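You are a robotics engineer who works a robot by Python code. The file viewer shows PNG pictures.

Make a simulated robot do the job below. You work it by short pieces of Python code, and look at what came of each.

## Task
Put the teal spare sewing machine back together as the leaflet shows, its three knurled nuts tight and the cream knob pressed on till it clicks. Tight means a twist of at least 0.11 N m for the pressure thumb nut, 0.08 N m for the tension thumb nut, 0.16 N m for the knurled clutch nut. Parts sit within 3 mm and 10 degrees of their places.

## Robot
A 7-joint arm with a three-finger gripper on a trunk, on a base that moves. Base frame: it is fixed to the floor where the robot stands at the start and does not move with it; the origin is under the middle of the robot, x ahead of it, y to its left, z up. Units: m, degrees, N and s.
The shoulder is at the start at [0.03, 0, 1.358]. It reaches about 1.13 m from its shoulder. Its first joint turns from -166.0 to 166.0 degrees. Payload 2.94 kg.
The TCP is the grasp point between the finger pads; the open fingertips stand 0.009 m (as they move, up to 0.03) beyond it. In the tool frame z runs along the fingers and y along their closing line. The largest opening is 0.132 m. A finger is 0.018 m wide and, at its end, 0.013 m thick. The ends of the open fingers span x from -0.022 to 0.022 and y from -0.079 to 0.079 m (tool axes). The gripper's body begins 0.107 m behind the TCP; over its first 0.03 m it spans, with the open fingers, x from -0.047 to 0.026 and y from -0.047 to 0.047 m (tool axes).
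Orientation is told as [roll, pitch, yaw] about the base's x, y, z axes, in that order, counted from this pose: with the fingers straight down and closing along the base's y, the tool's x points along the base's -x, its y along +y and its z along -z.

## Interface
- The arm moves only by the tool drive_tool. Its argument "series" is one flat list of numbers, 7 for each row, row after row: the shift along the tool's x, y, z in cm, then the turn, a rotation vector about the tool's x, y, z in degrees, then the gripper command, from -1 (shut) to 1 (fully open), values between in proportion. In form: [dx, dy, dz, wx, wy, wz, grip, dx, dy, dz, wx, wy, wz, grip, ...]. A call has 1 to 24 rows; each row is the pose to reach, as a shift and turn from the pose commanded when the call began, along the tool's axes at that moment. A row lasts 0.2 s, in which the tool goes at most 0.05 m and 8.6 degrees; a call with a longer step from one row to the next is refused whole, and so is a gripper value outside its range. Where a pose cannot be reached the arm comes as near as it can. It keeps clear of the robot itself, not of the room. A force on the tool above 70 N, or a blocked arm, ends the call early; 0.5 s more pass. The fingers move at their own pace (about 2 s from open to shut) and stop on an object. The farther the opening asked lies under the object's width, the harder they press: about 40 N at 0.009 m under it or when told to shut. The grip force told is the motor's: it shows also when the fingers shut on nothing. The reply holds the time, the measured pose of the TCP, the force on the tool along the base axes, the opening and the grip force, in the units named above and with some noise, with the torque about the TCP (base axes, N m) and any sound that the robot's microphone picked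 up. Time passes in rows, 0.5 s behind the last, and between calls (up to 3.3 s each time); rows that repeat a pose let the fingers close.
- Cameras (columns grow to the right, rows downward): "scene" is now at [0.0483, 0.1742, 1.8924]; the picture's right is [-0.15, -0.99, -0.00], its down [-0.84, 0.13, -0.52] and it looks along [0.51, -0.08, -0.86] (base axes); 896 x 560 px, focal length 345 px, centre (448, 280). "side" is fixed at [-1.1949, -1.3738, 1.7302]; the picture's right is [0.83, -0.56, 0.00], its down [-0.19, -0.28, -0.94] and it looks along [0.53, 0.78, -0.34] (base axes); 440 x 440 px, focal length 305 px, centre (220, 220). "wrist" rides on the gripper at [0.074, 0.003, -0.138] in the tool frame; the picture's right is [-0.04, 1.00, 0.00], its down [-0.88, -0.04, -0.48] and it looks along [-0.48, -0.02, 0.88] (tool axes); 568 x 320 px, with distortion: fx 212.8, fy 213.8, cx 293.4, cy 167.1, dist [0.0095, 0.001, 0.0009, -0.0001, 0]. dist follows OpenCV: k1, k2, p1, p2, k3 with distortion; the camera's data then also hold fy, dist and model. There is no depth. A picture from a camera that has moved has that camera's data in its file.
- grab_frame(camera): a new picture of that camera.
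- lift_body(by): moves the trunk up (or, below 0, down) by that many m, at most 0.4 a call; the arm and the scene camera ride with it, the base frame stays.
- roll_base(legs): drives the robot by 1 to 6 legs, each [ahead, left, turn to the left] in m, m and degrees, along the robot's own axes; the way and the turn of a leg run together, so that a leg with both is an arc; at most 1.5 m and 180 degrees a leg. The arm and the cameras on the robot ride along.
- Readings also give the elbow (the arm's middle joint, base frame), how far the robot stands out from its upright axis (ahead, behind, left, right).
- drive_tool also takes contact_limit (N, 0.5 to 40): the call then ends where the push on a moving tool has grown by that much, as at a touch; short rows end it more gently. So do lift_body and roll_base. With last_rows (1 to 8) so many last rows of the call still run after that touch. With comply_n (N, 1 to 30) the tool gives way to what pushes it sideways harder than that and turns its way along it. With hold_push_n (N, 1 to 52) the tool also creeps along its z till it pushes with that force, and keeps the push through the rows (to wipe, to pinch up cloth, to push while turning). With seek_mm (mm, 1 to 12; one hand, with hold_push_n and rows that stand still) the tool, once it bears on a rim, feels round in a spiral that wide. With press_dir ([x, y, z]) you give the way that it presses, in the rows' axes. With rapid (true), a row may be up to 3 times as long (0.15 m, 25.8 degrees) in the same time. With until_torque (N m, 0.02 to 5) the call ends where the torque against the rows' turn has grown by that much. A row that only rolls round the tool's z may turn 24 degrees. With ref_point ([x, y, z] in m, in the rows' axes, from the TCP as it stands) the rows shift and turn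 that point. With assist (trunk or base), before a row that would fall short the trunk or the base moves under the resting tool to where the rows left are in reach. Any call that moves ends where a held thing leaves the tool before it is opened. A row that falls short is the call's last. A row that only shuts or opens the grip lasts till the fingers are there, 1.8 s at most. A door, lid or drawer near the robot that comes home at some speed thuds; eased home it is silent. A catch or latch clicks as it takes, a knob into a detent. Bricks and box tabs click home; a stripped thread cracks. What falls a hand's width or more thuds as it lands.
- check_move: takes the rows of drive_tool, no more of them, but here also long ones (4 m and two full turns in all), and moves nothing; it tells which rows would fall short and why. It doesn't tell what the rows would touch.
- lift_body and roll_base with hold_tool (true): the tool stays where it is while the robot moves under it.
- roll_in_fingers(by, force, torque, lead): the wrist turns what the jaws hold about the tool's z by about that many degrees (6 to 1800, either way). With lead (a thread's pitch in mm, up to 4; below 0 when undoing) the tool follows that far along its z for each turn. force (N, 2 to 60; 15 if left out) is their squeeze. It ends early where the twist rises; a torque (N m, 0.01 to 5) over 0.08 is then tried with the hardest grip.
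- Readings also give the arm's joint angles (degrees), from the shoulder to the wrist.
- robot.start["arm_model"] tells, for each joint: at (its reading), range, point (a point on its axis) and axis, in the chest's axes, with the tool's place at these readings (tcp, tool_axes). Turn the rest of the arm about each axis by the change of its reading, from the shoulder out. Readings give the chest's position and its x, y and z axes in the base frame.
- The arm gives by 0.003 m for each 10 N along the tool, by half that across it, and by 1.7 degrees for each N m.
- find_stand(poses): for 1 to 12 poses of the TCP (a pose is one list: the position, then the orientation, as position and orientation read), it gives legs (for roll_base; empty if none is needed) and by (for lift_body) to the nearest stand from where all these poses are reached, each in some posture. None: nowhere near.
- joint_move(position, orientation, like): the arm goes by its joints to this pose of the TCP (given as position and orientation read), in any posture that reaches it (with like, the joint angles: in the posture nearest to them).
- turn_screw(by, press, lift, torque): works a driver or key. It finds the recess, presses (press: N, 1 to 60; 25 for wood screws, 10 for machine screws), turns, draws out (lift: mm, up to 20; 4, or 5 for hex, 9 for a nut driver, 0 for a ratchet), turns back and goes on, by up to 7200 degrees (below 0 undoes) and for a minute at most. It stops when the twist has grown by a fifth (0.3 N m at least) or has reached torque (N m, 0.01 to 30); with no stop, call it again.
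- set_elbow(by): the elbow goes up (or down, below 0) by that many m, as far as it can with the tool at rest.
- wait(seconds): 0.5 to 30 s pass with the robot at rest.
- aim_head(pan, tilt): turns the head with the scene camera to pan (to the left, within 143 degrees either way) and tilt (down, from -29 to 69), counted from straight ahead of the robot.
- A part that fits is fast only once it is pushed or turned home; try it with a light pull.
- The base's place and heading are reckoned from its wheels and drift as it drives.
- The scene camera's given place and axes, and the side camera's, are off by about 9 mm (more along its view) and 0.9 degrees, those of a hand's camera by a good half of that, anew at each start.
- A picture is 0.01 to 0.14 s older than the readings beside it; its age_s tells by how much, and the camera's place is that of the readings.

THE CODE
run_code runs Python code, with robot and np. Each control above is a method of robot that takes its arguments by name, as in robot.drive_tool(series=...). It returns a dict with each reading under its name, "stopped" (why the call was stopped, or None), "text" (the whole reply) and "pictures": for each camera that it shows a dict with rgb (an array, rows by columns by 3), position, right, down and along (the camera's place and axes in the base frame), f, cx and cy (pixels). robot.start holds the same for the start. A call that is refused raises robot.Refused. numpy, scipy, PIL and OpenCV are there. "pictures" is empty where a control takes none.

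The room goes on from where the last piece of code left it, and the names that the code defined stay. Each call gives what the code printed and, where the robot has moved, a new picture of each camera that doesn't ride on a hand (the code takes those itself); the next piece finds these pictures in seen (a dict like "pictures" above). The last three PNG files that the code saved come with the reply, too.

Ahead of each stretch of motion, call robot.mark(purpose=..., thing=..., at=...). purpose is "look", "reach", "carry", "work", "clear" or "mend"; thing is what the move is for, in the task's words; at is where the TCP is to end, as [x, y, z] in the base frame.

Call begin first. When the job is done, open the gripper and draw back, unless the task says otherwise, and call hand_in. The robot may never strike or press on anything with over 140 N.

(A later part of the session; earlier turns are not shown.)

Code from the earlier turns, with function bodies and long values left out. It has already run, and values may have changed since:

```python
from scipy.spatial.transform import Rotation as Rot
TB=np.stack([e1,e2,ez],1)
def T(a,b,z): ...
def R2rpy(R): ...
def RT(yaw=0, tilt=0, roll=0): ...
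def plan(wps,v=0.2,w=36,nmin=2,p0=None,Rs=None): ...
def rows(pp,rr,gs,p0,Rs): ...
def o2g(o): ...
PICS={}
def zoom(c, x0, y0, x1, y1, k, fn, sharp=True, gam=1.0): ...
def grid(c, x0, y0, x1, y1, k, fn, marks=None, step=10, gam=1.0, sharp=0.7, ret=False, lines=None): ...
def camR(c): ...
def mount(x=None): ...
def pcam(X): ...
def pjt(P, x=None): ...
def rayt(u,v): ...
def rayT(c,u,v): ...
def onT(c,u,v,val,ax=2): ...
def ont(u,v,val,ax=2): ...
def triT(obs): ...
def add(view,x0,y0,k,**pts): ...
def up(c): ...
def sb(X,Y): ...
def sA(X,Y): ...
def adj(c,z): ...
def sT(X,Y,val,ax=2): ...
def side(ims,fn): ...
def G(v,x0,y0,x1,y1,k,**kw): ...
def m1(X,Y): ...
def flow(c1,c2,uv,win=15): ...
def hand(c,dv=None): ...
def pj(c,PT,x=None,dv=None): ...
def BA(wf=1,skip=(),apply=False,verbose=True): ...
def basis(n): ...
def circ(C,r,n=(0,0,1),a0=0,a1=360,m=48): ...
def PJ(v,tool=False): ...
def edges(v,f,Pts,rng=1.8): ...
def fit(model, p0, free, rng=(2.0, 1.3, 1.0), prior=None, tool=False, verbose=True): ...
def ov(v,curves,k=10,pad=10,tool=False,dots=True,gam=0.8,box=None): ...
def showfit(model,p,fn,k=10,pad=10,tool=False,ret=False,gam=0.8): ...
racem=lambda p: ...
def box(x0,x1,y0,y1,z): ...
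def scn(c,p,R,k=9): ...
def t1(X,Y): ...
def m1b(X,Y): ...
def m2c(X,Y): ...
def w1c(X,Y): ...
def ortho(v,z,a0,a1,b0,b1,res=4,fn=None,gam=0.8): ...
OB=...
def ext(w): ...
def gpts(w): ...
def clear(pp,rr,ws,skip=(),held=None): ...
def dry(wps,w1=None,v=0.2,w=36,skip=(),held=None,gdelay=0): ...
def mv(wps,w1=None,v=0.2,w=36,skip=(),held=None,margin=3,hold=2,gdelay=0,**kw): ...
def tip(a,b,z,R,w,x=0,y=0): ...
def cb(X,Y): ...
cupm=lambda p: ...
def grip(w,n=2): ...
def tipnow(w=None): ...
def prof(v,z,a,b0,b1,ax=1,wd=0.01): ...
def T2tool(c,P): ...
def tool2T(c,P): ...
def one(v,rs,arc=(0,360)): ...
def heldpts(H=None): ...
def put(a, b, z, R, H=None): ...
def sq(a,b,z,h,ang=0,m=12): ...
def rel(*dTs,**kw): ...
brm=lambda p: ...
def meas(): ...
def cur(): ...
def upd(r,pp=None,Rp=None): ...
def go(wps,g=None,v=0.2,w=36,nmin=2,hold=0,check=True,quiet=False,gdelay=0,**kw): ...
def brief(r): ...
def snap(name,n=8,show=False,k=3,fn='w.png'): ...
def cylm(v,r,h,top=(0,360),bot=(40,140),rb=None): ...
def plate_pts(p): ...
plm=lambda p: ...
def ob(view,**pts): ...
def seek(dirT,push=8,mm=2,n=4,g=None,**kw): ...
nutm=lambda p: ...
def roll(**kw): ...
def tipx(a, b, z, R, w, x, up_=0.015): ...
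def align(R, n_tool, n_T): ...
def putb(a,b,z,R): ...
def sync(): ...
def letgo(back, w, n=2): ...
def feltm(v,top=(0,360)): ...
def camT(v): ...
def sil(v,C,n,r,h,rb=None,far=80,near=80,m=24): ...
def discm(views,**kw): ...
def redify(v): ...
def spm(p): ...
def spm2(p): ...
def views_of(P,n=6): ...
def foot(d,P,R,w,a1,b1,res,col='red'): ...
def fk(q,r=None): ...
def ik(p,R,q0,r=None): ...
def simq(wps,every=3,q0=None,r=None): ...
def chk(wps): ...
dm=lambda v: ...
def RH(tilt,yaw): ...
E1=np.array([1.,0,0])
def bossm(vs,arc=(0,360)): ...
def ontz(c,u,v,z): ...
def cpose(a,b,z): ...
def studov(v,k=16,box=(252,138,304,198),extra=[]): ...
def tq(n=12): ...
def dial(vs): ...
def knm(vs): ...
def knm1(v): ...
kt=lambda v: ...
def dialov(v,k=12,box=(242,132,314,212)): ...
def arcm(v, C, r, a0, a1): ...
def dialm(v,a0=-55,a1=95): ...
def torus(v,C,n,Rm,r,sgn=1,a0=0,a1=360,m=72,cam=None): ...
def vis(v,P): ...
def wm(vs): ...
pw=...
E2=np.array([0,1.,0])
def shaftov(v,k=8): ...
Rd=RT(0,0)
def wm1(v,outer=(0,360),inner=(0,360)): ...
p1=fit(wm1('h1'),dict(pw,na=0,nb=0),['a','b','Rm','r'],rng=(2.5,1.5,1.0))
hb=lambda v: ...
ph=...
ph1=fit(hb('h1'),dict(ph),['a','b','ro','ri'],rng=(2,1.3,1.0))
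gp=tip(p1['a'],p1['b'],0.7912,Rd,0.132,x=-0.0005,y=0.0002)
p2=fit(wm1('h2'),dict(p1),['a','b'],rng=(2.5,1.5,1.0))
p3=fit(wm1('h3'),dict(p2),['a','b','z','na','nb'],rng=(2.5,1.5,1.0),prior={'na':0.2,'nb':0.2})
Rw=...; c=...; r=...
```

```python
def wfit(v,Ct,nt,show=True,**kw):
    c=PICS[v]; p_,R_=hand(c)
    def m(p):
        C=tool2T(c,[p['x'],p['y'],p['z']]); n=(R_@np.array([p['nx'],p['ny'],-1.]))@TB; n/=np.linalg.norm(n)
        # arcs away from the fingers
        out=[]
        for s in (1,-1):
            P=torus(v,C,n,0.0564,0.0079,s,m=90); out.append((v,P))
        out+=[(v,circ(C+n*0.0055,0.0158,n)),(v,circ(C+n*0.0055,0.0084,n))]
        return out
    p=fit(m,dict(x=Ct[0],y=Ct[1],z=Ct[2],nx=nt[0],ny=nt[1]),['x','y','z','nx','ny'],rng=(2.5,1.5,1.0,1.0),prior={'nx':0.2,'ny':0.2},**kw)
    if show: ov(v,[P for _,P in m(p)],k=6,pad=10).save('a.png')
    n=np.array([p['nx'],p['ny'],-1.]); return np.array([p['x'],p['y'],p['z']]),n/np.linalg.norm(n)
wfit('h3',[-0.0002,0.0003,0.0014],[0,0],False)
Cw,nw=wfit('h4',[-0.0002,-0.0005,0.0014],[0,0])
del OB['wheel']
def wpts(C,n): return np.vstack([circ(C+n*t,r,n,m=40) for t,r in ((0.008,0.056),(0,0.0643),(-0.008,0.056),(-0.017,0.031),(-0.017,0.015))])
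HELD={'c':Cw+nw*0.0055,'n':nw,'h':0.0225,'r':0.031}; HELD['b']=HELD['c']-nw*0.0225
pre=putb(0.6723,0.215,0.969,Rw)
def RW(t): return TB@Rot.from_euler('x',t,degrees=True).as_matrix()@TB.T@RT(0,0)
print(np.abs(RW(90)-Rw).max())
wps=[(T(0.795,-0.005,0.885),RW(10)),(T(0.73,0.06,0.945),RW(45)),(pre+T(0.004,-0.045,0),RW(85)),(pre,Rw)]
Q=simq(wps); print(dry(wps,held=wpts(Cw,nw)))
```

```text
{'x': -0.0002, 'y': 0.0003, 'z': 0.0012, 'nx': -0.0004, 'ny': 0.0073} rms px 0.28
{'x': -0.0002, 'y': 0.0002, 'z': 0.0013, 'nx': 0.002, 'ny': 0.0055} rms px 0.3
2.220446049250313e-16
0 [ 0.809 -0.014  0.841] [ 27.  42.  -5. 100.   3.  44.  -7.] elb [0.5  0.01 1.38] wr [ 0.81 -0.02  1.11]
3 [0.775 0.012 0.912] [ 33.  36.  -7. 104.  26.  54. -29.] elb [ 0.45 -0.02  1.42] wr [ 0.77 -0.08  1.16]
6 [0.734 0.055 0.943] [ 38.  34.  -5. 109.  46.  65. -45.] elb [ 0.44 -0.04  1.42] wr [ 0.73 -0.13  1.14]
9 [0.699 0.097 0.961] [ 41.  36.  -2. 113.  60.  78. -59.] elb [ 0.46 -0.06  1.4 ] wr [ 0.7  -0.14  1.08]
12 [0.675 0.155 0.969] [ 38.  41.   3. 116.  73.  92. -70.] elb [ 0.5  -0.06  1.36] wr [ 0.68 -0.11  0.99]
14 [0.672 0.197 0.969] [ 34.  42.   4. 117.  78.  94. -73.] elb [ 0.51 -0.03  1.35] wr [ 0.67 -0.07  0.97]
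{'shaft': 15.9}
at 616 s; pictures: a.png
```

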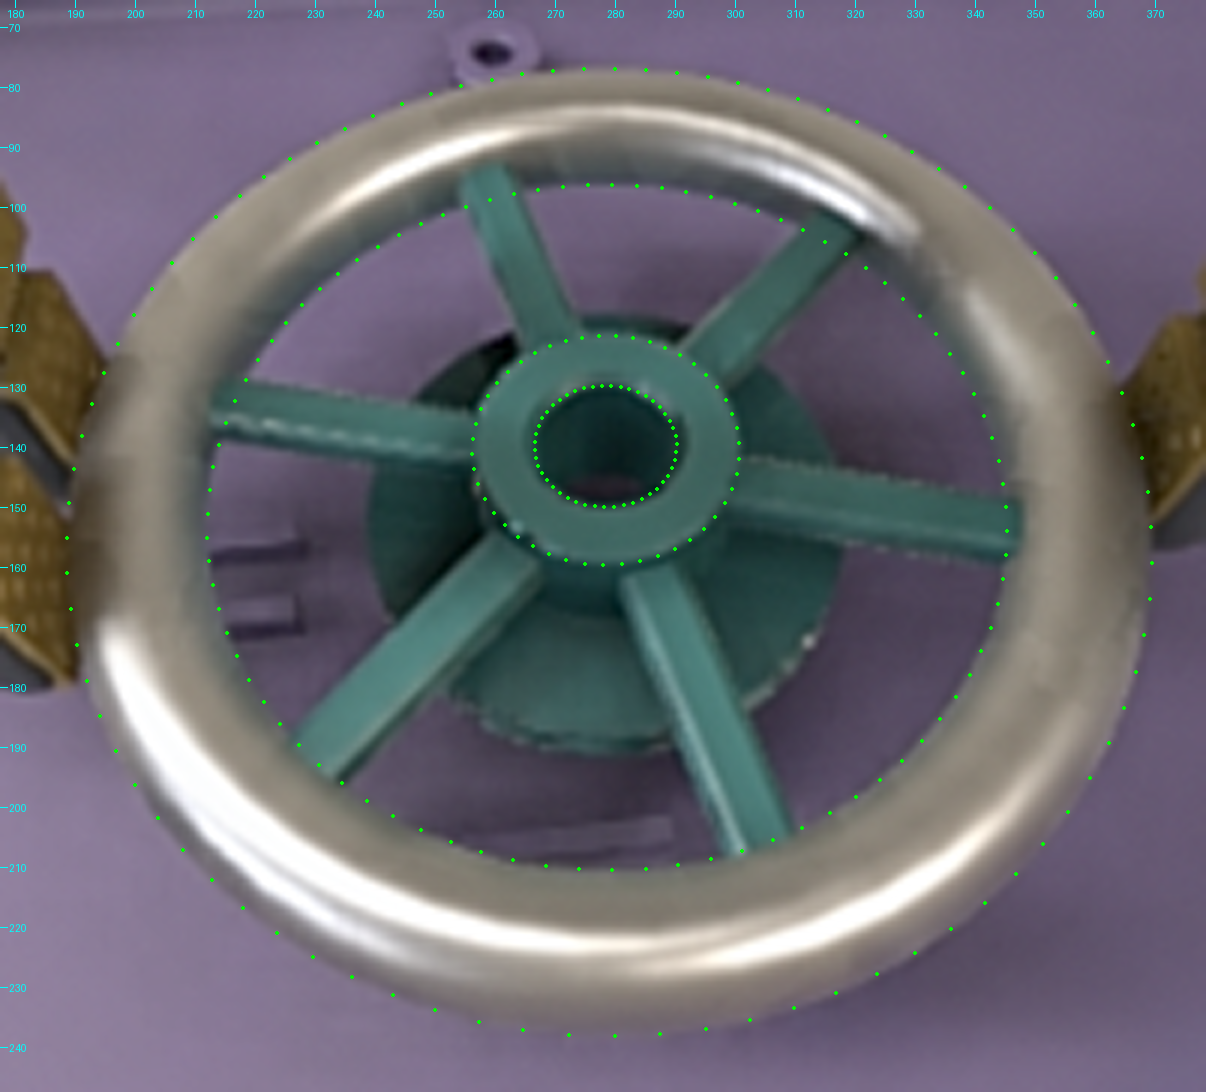

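```python
Rw=RT(90.3,90,90)
pre=putb(0.6725,0.219,0.969,Rw)
wps=[(T(0.795,-0.005,0.885),RW(10)),(T(0.73,0.06,0.945),RW(45)),(pre+T(0.003,-0.045,0),RW(86)),(pre,Rw)]
r=mv(wps,held=wpts(Cw,nw),v=0.14,w=26,hold=4,margin=3)
c=snap('h5',show=True)
Cw,nw=wfit('h5',Cw,nw[:2],False)
HELD={'c':Cw+nw*0.0055,'n':nw,'h':0.0225,'r':0.031}; HELD['b']=HELD['c']-nw*0.0225
print(tool2T(c,HELD['b']),hand(c)[1]@nw@TB)
```

```text
clearance mm {'shaft': 12.1}
t 621.0 T [0.6734 0.1995 0.969 ] rpy [89.9, -0.1, -20.9] FT [ 0.2 -0.2 -5.1] MT [-0.01  0.02 -0.05] open 0.129 gf 39.7 q [33.5, 39.8, 7.6, 114.7, 78.0, 93.8, -72.9] elb [ 0.51 -0.03  1.35]
snap h5 cam-tcp [-1.1 -1.3  0.1] est-cmd [-0.  -1.3  0.1] tip [0.6728 0.2078 0.969 ]
{'x': -0.0, 'y': 0.0004, 'z': 0.001, 'nx': -0.0028, 'ny': 0.0118} rms px 0.35
[0.6727 0.2168 0.9692] [ 0.0118 -0.9998  0.0128]
at 621 s; pictures: scene, side, w.png
```

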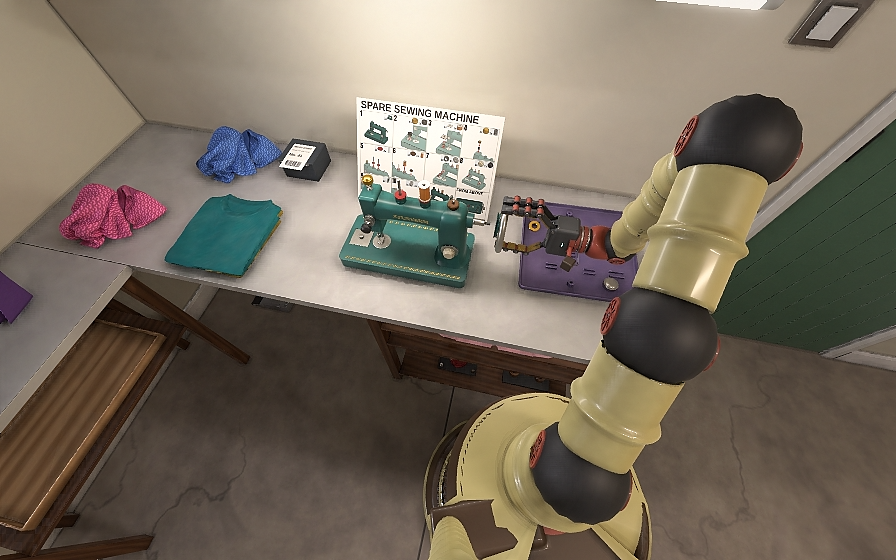

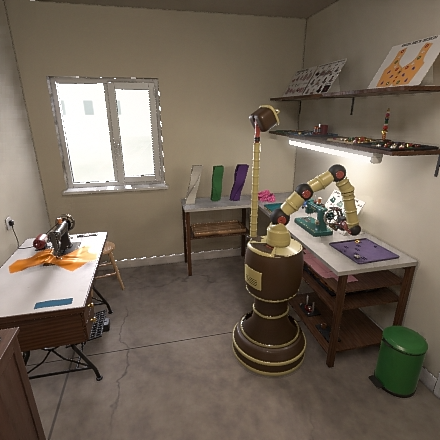

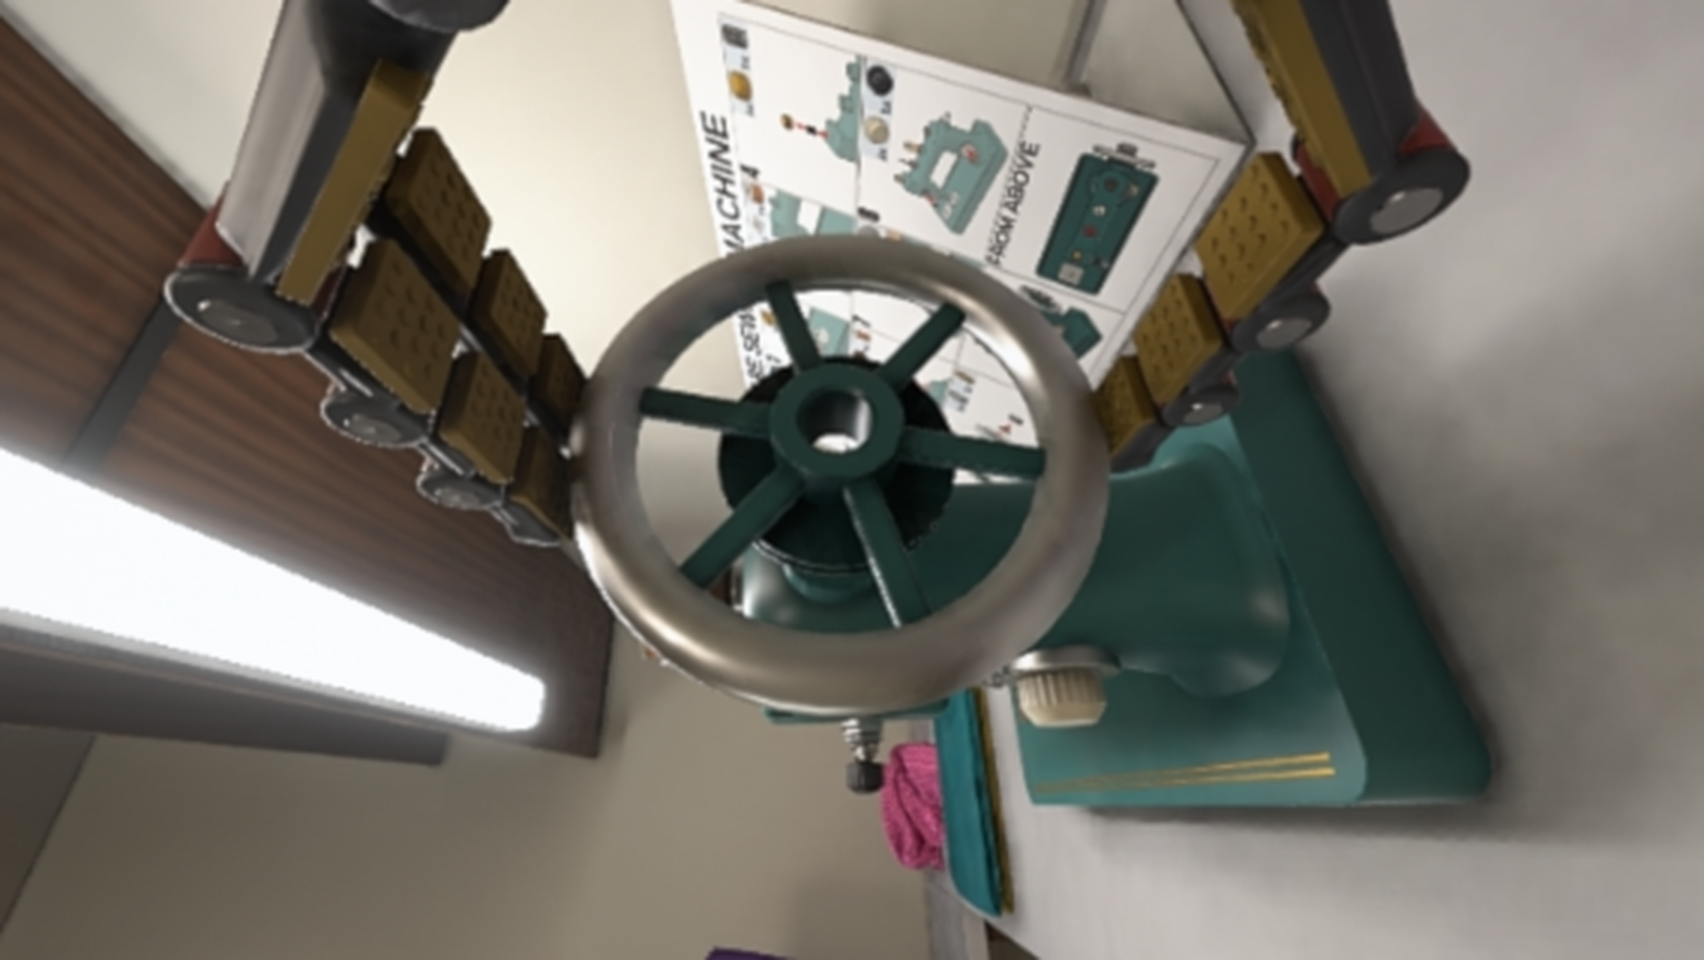

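```python
A=np.array([0.6723,0,0.969])
a=ov('h5',[circ(A+[0,0.2705,0],0.0178,E2,m=40),circ(A+[0,0.2305,0],0.0035,E2,m=10),circ(A+[0,0.2443,0],0.0077,E2,m=16)],k=10,box=(245,125,315,210),gam=0.55)
SX=lambda e,r:circ([e,0.5253,0.949],r,E1,m=24)
b=ov('h5',[SX(0.6382,0.0139),SX(0.6285,0.0095),SX(0.6178,0.012),SX(0.6043,0.012)],k=22,box=(275,232,302,270),gam=0.8)
b2=G('h5',275,232,302,270,22,gam=0.8)
side([a,b,b2],'a.png')
G('h5',325,205,385,250,14).save('b.png')
```

```text
at 621 s; pictures: a.png, b.png
```

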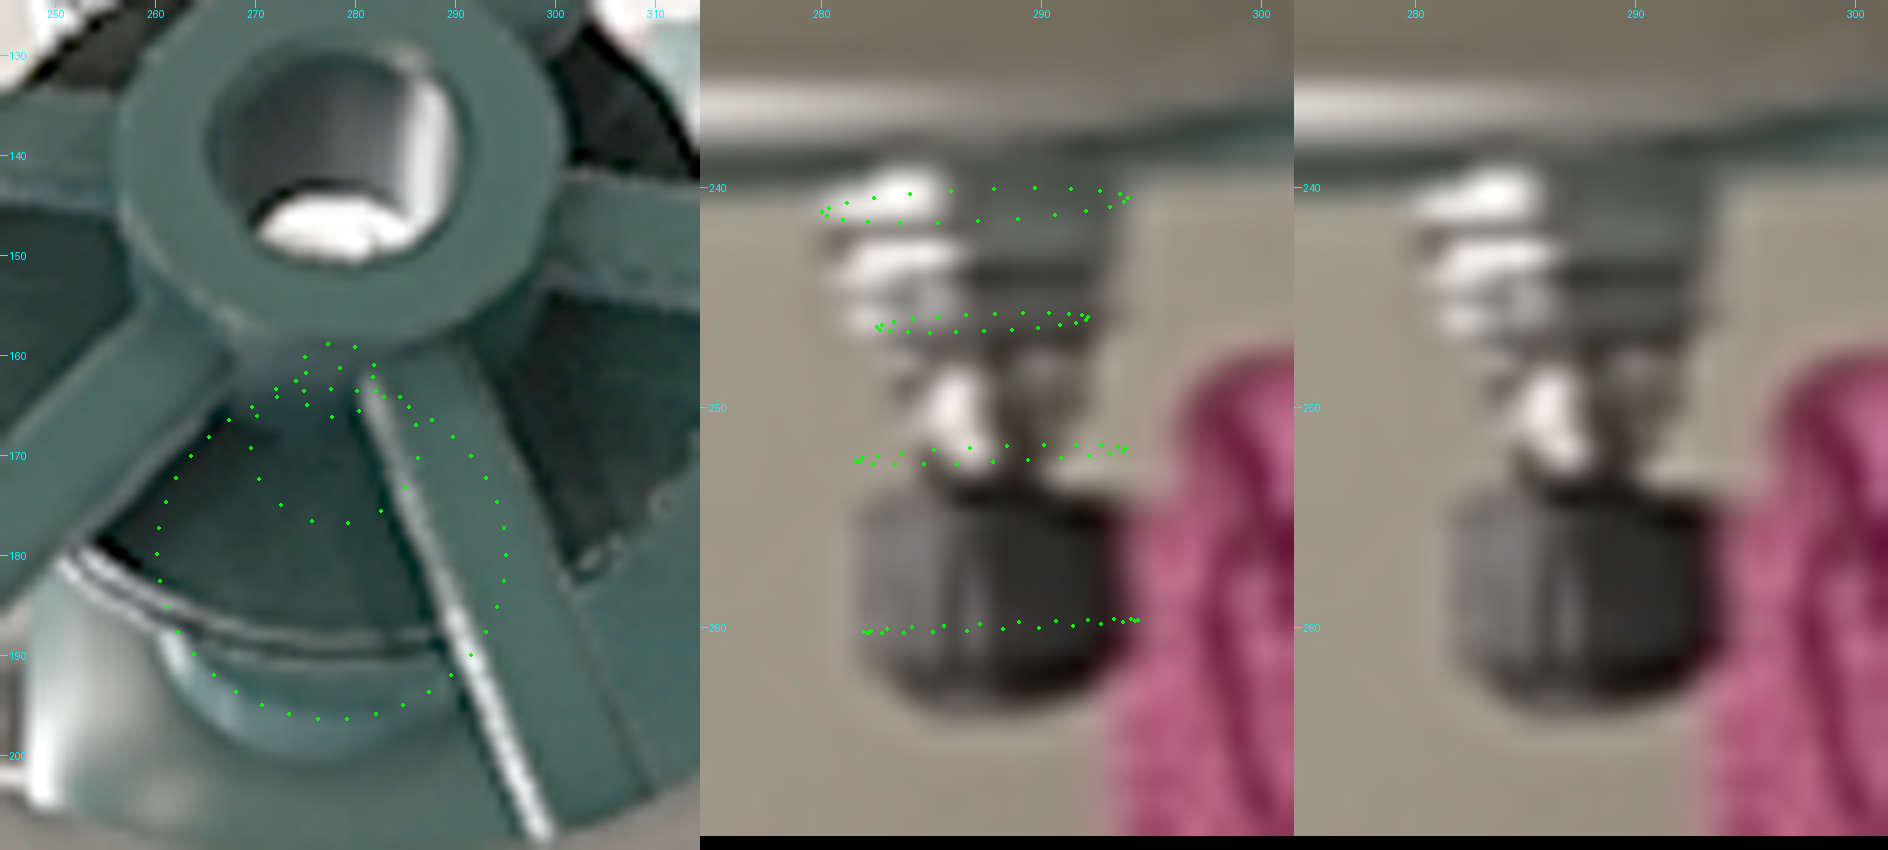

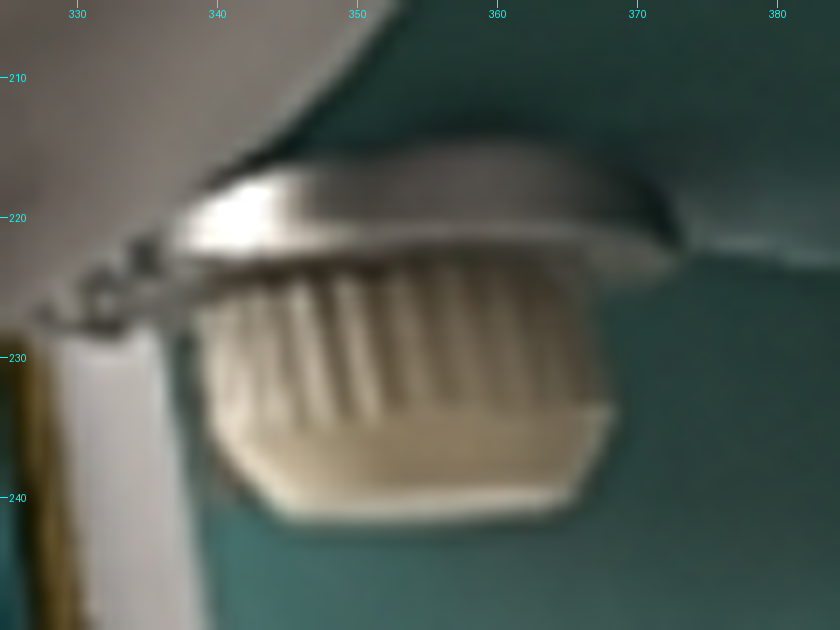

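```python
Rw=align(cur()[1],nw+0.4*(np.array([0,0,-1.])-nw),[0.005,-1,0])
tg=putb(0.6725,0.2412,0.9697,Rw)
r=go([(tg-T(0,0.014,0),Rw),(tg,Rw)],v=0.02,hold=3,check=False,contact_limit=5)
c=snap('h6'); print(tool2T(c,HELD['b']),hand(c)[1]@nw@TB)
def hubov(v,k=18,box=(252,116,306,168)):
    c=PICS[v]; n=hand(c)[1]@HELD['n']@TB; C=tool2T(c,HELD['c'])
    A=np.array([0.6724,0,0.9695])
    ax=C+n*((0.2305-C[1])/n[1])
    return [ov(v,[circ(C,0.0084,n,m=24),circ(ax,0.003,n,m=12)],k=k,box=box,gam=0.6),G(v,*box,k,gam=0.6)]
side(hubov('h6',k=17),'a.png')
```

```text
t 623.4 T [0.6724 0.223  0.9701] rpy [90.4, 0.1, -20.9] FT [-0.2  0.3 -4.6] MT [-0.02 -0.02 -0.01] open 0.129 gf 40.0 q [30.9, 39.5, 8.1, 115.1, 80.6, 93.4, -73.1] elb [ 0.51 -0.02  1.35]
snap h6 cam-tcp [-0.4 -0.6 -0.6] est-cmd [-0.3 -0.4  0. ] tip [0.6722 0.2317 0.9698]
[0.6721 0.2407 0.9701] [ 0.0105 -0.9999  0.0045]
at 623 s; pictures: scene, side, a.png
```

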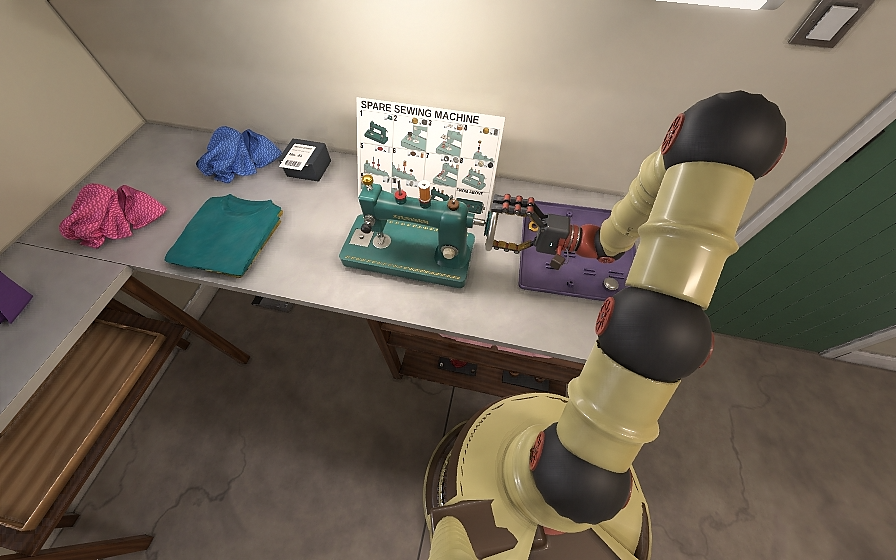

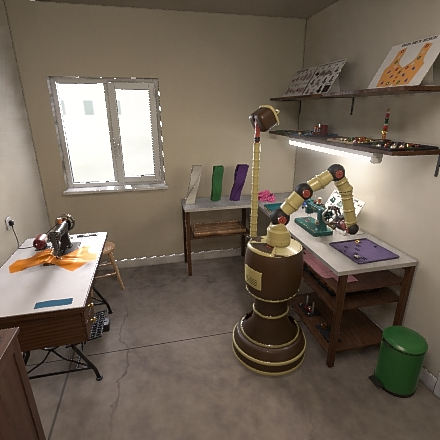

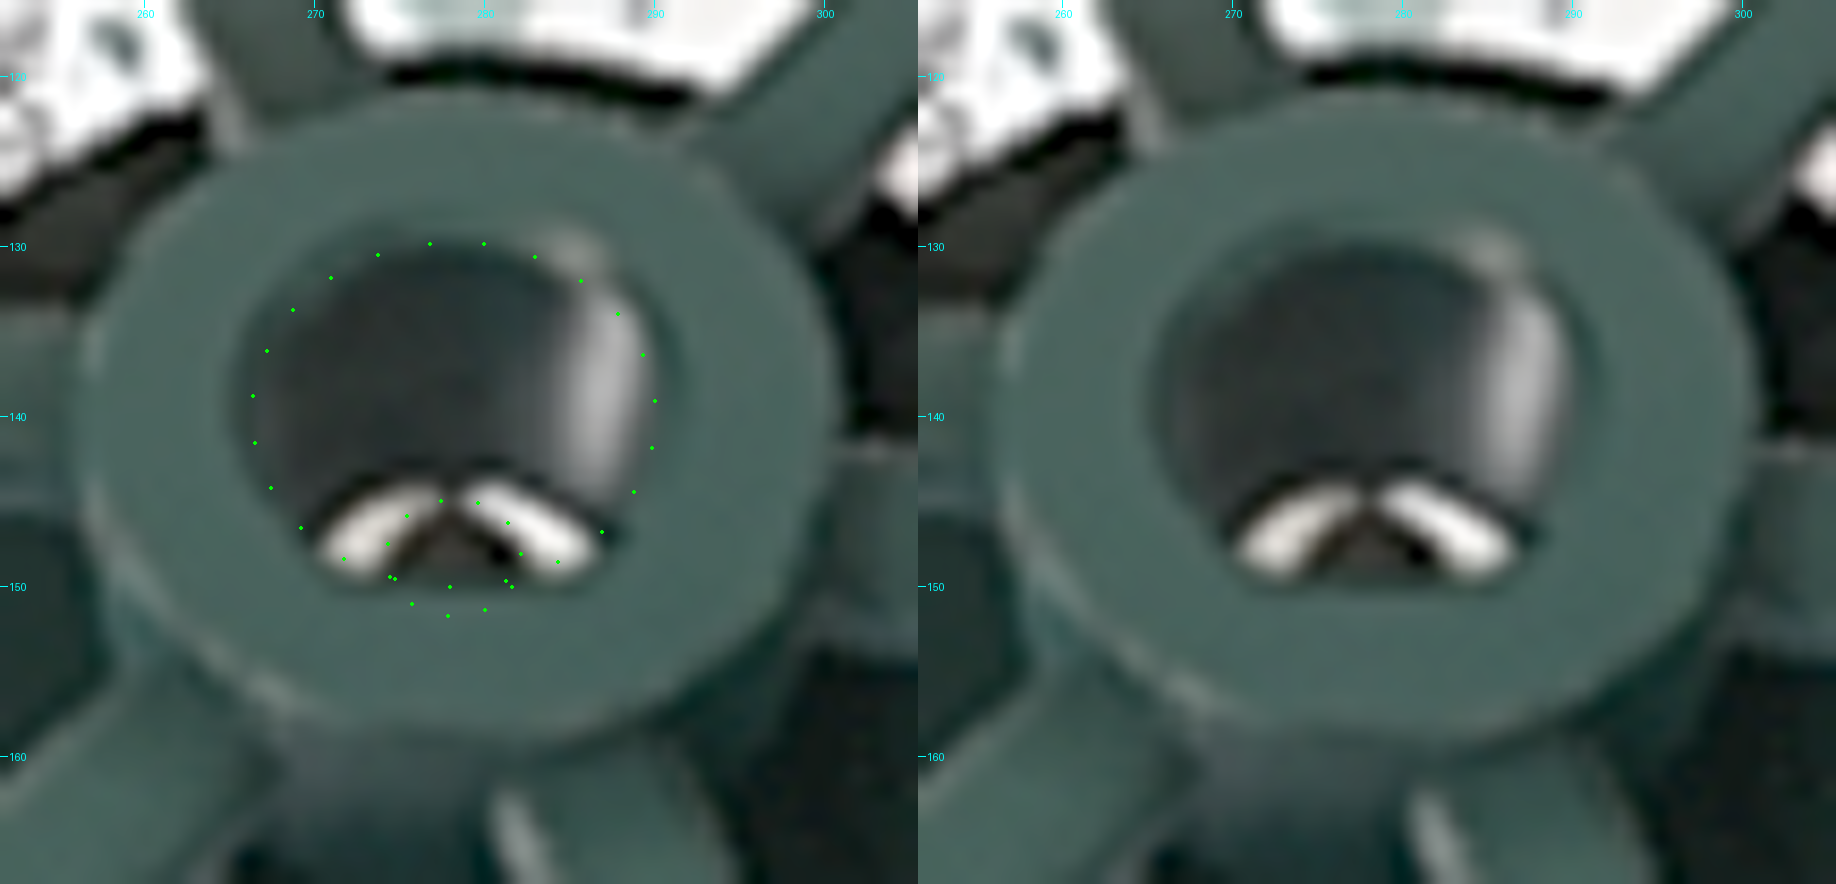

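```python
robot.mark(purpose='carry',thing='handwheel',at=[float(a) for a in T(0.6722,0.253,0.970)])
r=rel((-0.0002,0.033,0),v=0.015,contact_limit=8)
c=snap('h7',show=True)
print(tool2T(c,HELD['b']),tool2T(c,HELD['c']))
```

```text
t 626.2 T [0.6733 0.2527 0.9703] rpy [90.3, 0.2, -20.9] FT [-2.3 -5.2 -7.2] MT [-0.12  0.06  0.01] open 0.129 gf 39.9 q [27.3, 38.9, 8.6, 115.5, 84.0, 92.2, -73.3] elb [0.51 0.   1.35]
snap h7 cam-tcp [-0.7  1.7 -1.2] est-cmd [-0.3  0.8 -0.6] tip [0.6729 0.2626 0.9697]
[0.6728 0.2716 0.9699] [0.673  0.2491 0.9701]
at 626 s; pictures: scene, side, w.png
```

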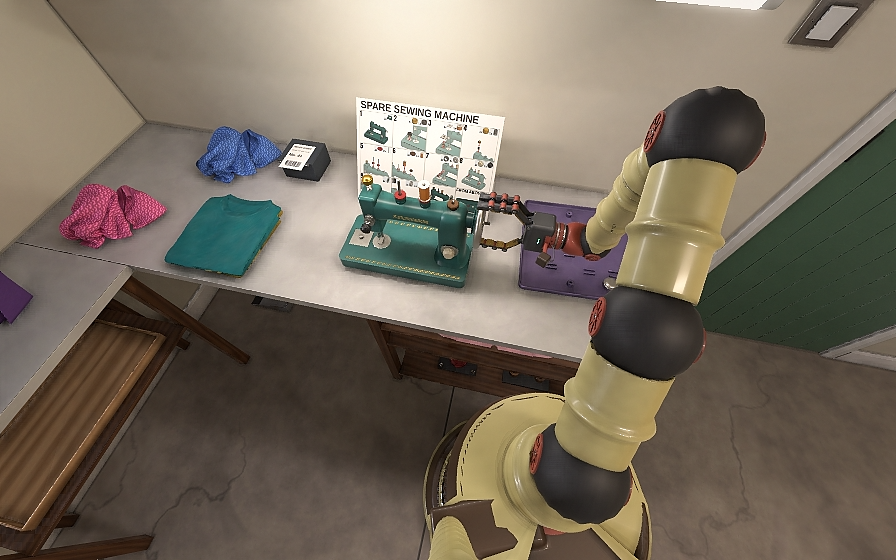

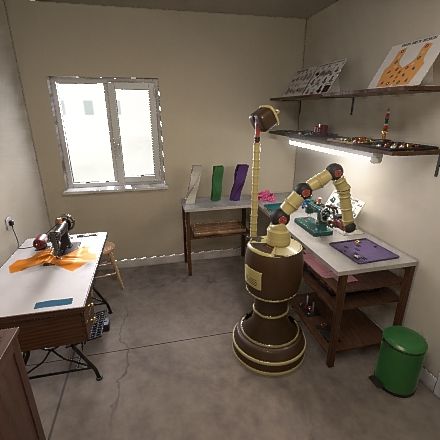

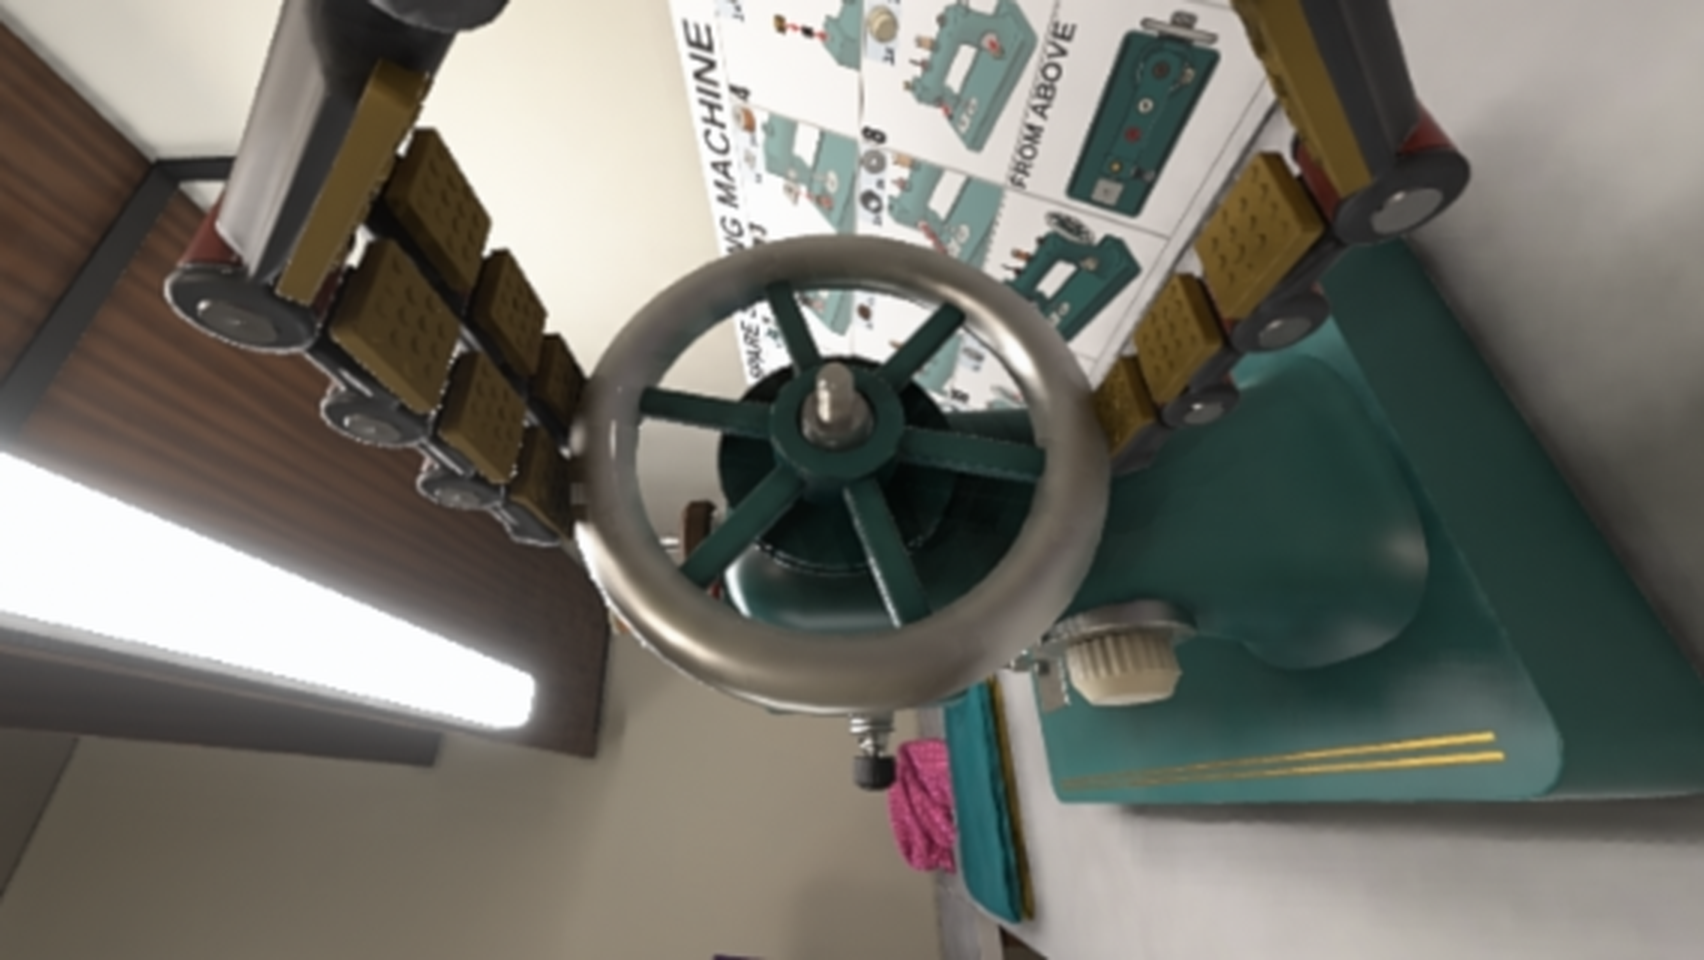

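```python
print(r['text'])
Cw2,nw2=wfit('h7',Cw,nw[:2])
print(Cw,nw,Cw2,nw2)
side([G('h7',252,112,306,168,16,gam=0.6)],'b.png')
```

```text
time: 626.2
position: [0.7191, -0.0091, 0.9703]
orientation: [90.3, 0.2, -20.9]
contact_force: [-4.0, -4.0, -7.2]
ft_torque: [-0.09, 0.1, 0.01]
opening: 0.129
grasp_force: 39.9
joint angles: [27.3, 38.9, 8.6, 115.5, 84.0, 92.2, -73.3]
elbow: [0.4766, -0.1806, 1.3521]
joints allow a turn about the tool's z of: [240.0, -100.0]
trunk travel left (down, up): [-0.124, 0.416]
robot x, y, heading: [0.1501, -0.0316, -0.1]
stands out: [0.593, 0.282, 0.271, 0.285]
chest position: [0.156, -0.0324, 1.0588]
chest axes: [[1.0, 0.0004, -0.0048], [-0.0004, 1.0, 0.0016], [0.0048, -0.0016, 1.0]]
head pan, tilt: [-8.9, 58.6]
{'x': -0.0001, 'y': 0.0003, 'z': 0.0011, 'nx': -0.007, 'ny': 0.007} rms px 0.35
[-0.      0.0004  0.001 ] [-0.0028  0.0118 -0.9999] [-0.0001  0.0003  0.0011] [-0.007  0.007 -1.   ]
at 626 s; pictures: a.png, b.png
```

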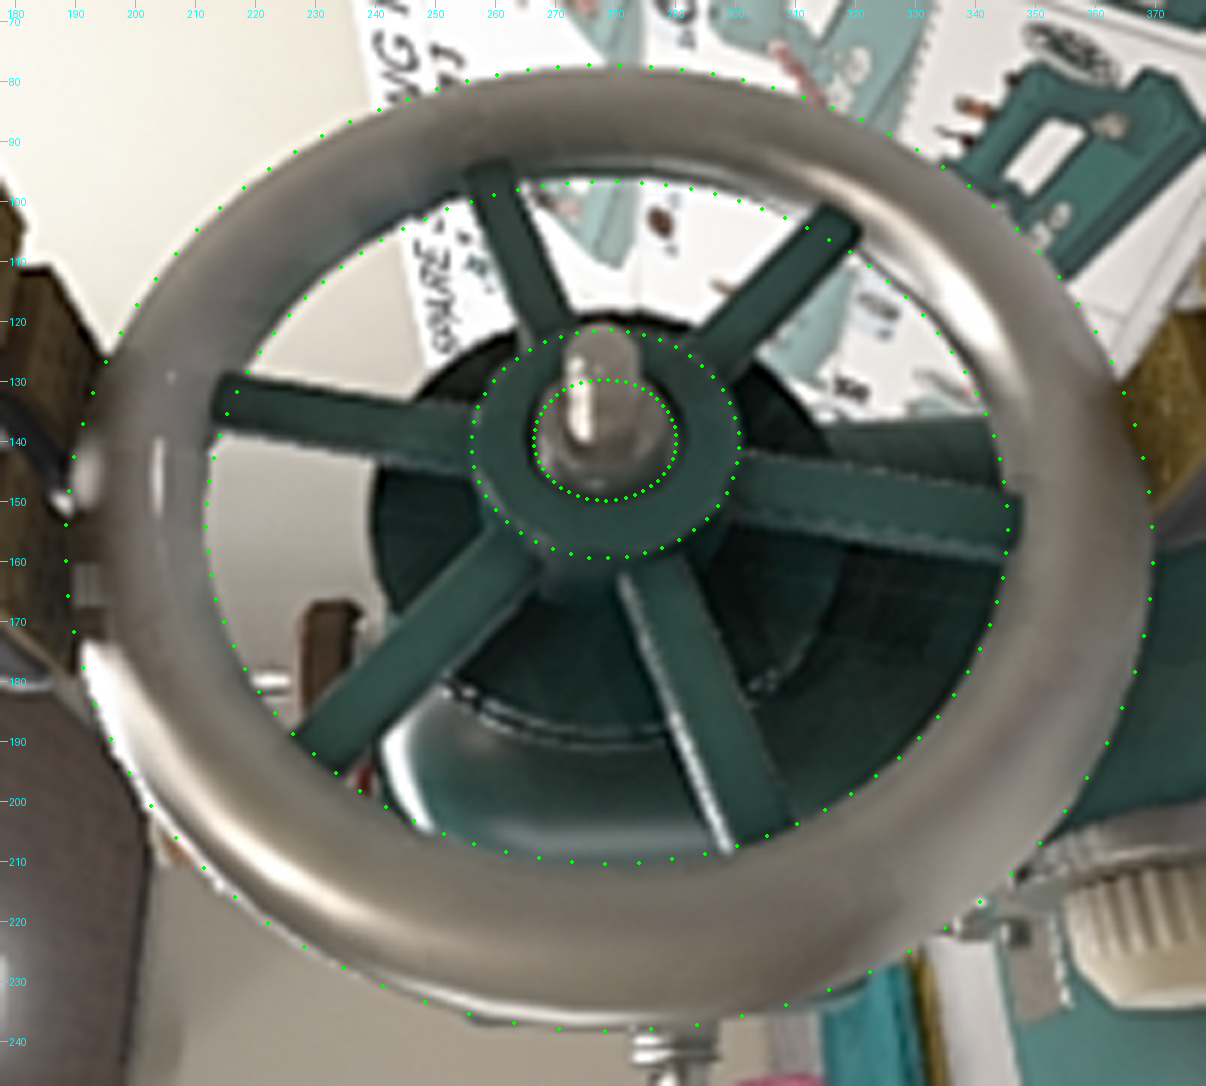

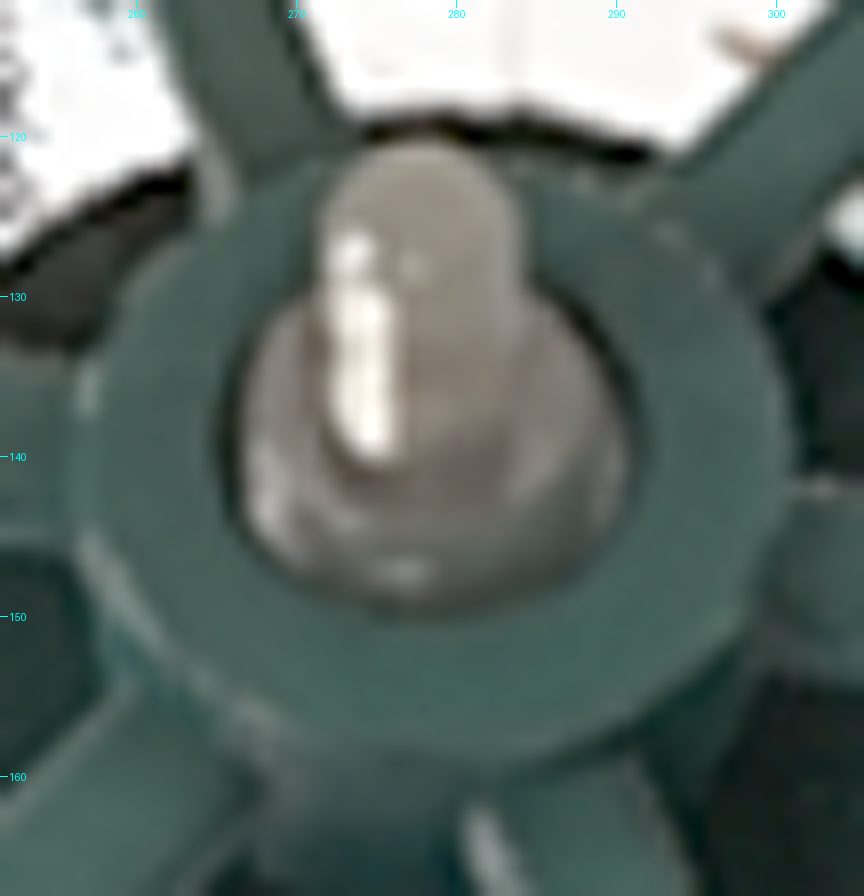

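```python
robot.mark(purpose='work',thing='handwheel',at=[float(a) for a in T(0.6725,0.2545,0.9692)])
r=rel((-0.0004,0.002,-0.0005),v=0.01,hold=3)
c=snap('h8')
print(tool2T(c,HELD['b']),tool2T(c,HELD['c']))
Cw2,nw2=wfit('h8',Cw,nw[:2],show=False)
side([G('h7',252,112,306,168,16,gam=0.6),G('h8',252,112,306,168,16,gam=0.6)],'b.png')
```

```text
t 627.5 T [0.6734 0.2528 0.9704] rpy [90.2, 0.2, -20.9] FT [ -1.6 -11.3  -2.5] MT [-0.11  0.05 -0.01] open 0.129 gf 40.2 q [27.2, 38.9, 8.6, 115.5, 84.1, 92.0, -73.2] elb [0.51 0.   1.35]
snap h8 cam-tcp [-0.7  1.7 -1.2] est-cmd [-0.3  0.9 -0.6] tip [0.673  0.2627 0.9698]
[0.6729 0.2716 0.97  ] [0.6731 0.2491 0.9702]
{'x': -0.0002, 'y': 0.0002, 'z': 0.0011, 'nx': -0.0079, 'ny': 0.0057} rms px 0.36
at 628 s; pictures: scene, side, b.png
```

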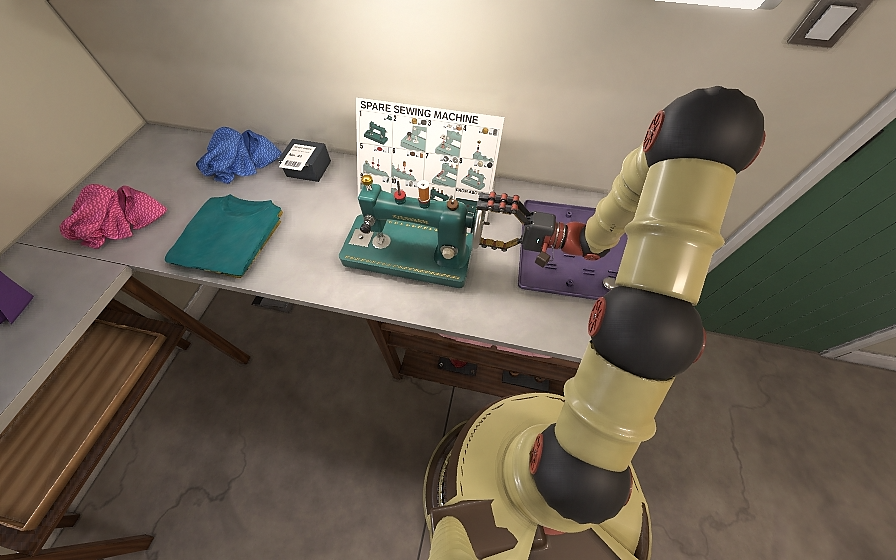

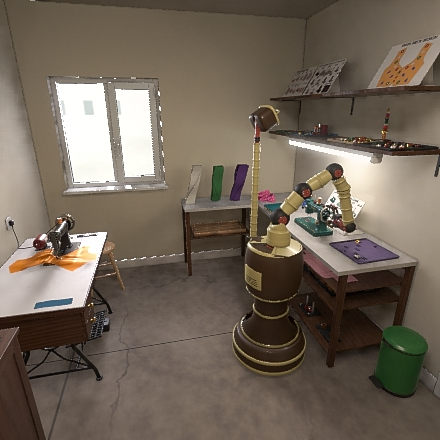

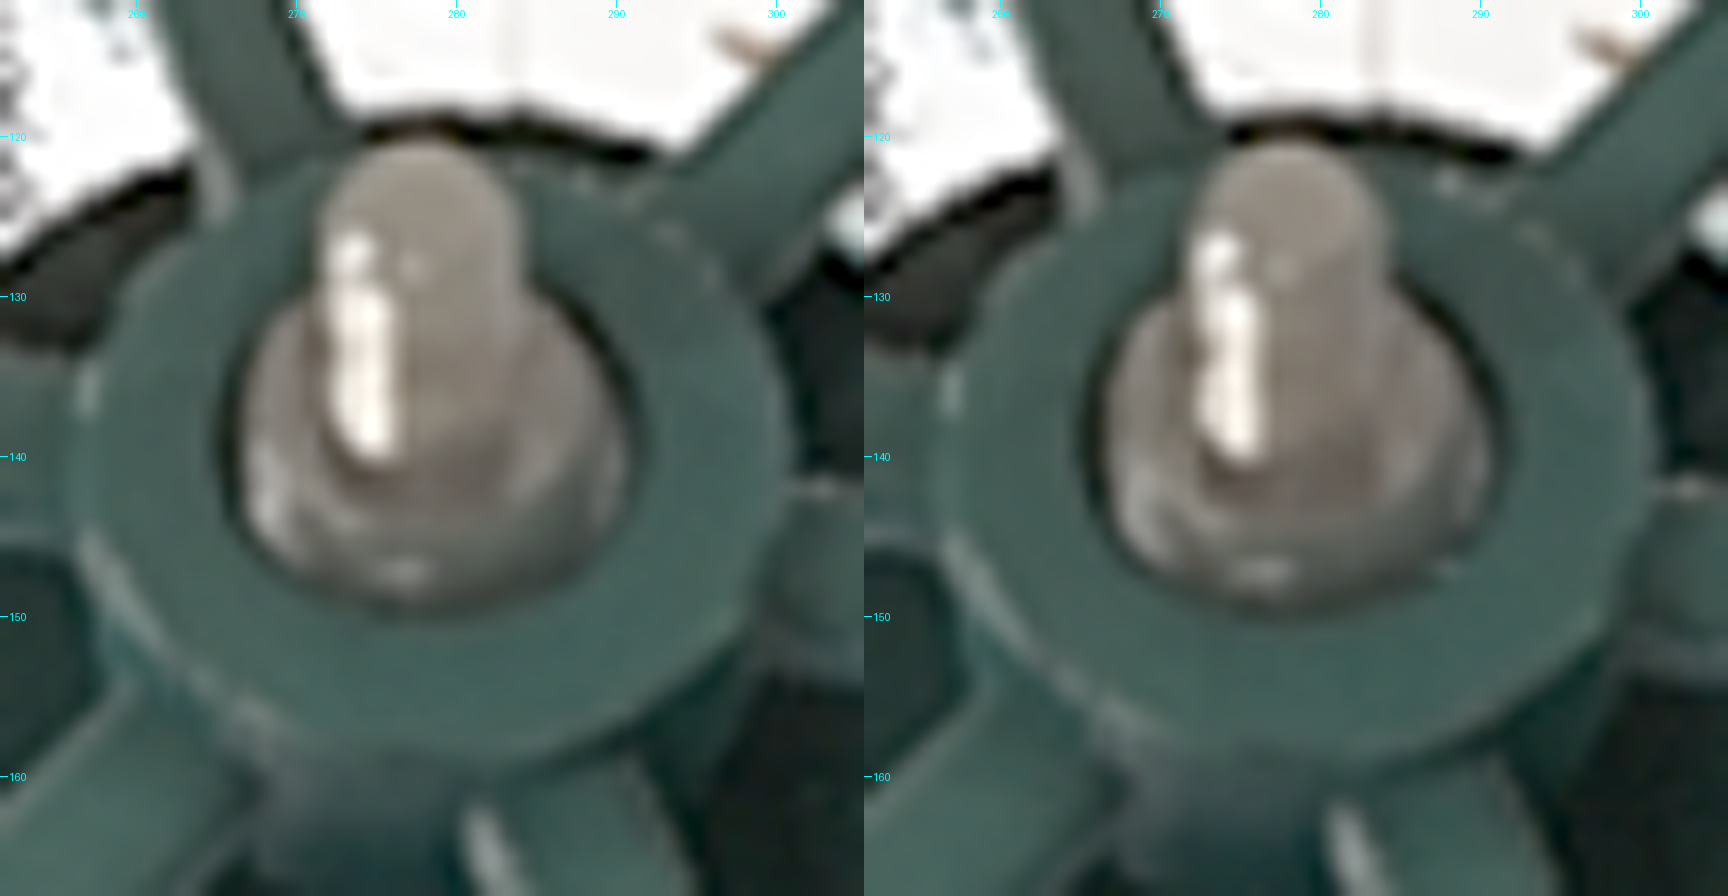

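```python
robot.mark(purpose='clear',thing='handwheel',at=[float(a) for a in T(0.673,0.22,0.970)])
r=letgo((-0.0002,-0.003,0),0.132,n=4)
c=snap('h9',show=True)
Cw3,nw3=wfit('h9',Cw,nw[:2],show=False)
print(tool2T(c,Cw3))
```

```text
t 629.0 T [0.6715 0.2546 0.9701] rpy [90.4, -0.3, -20.9] FT [-0.4 -3.6 -1.1] MT [ 0.   -0.01  0.  ] open 0.132 gf 0.1 q [27.2, 39.0, 8.7, 115.4, 84.1, 92.2, -73.7] elb [0.51 0.   1.35]
snap h9 cam-tcp [ 0.6  0.7 -0.6] est-cmd [ 0.3  0.3 -0.3] tip [0.6717 0.2629 0.9698]
{'x': -0.0001, 'y': 0.0001, 'z': -0.0006, 'nx': -0.0103, 'ny': 0.0098} rms px 0.35
[0.6719 0.2543 0.9699]
at 629 s; pictures: scene, side, w.png
```

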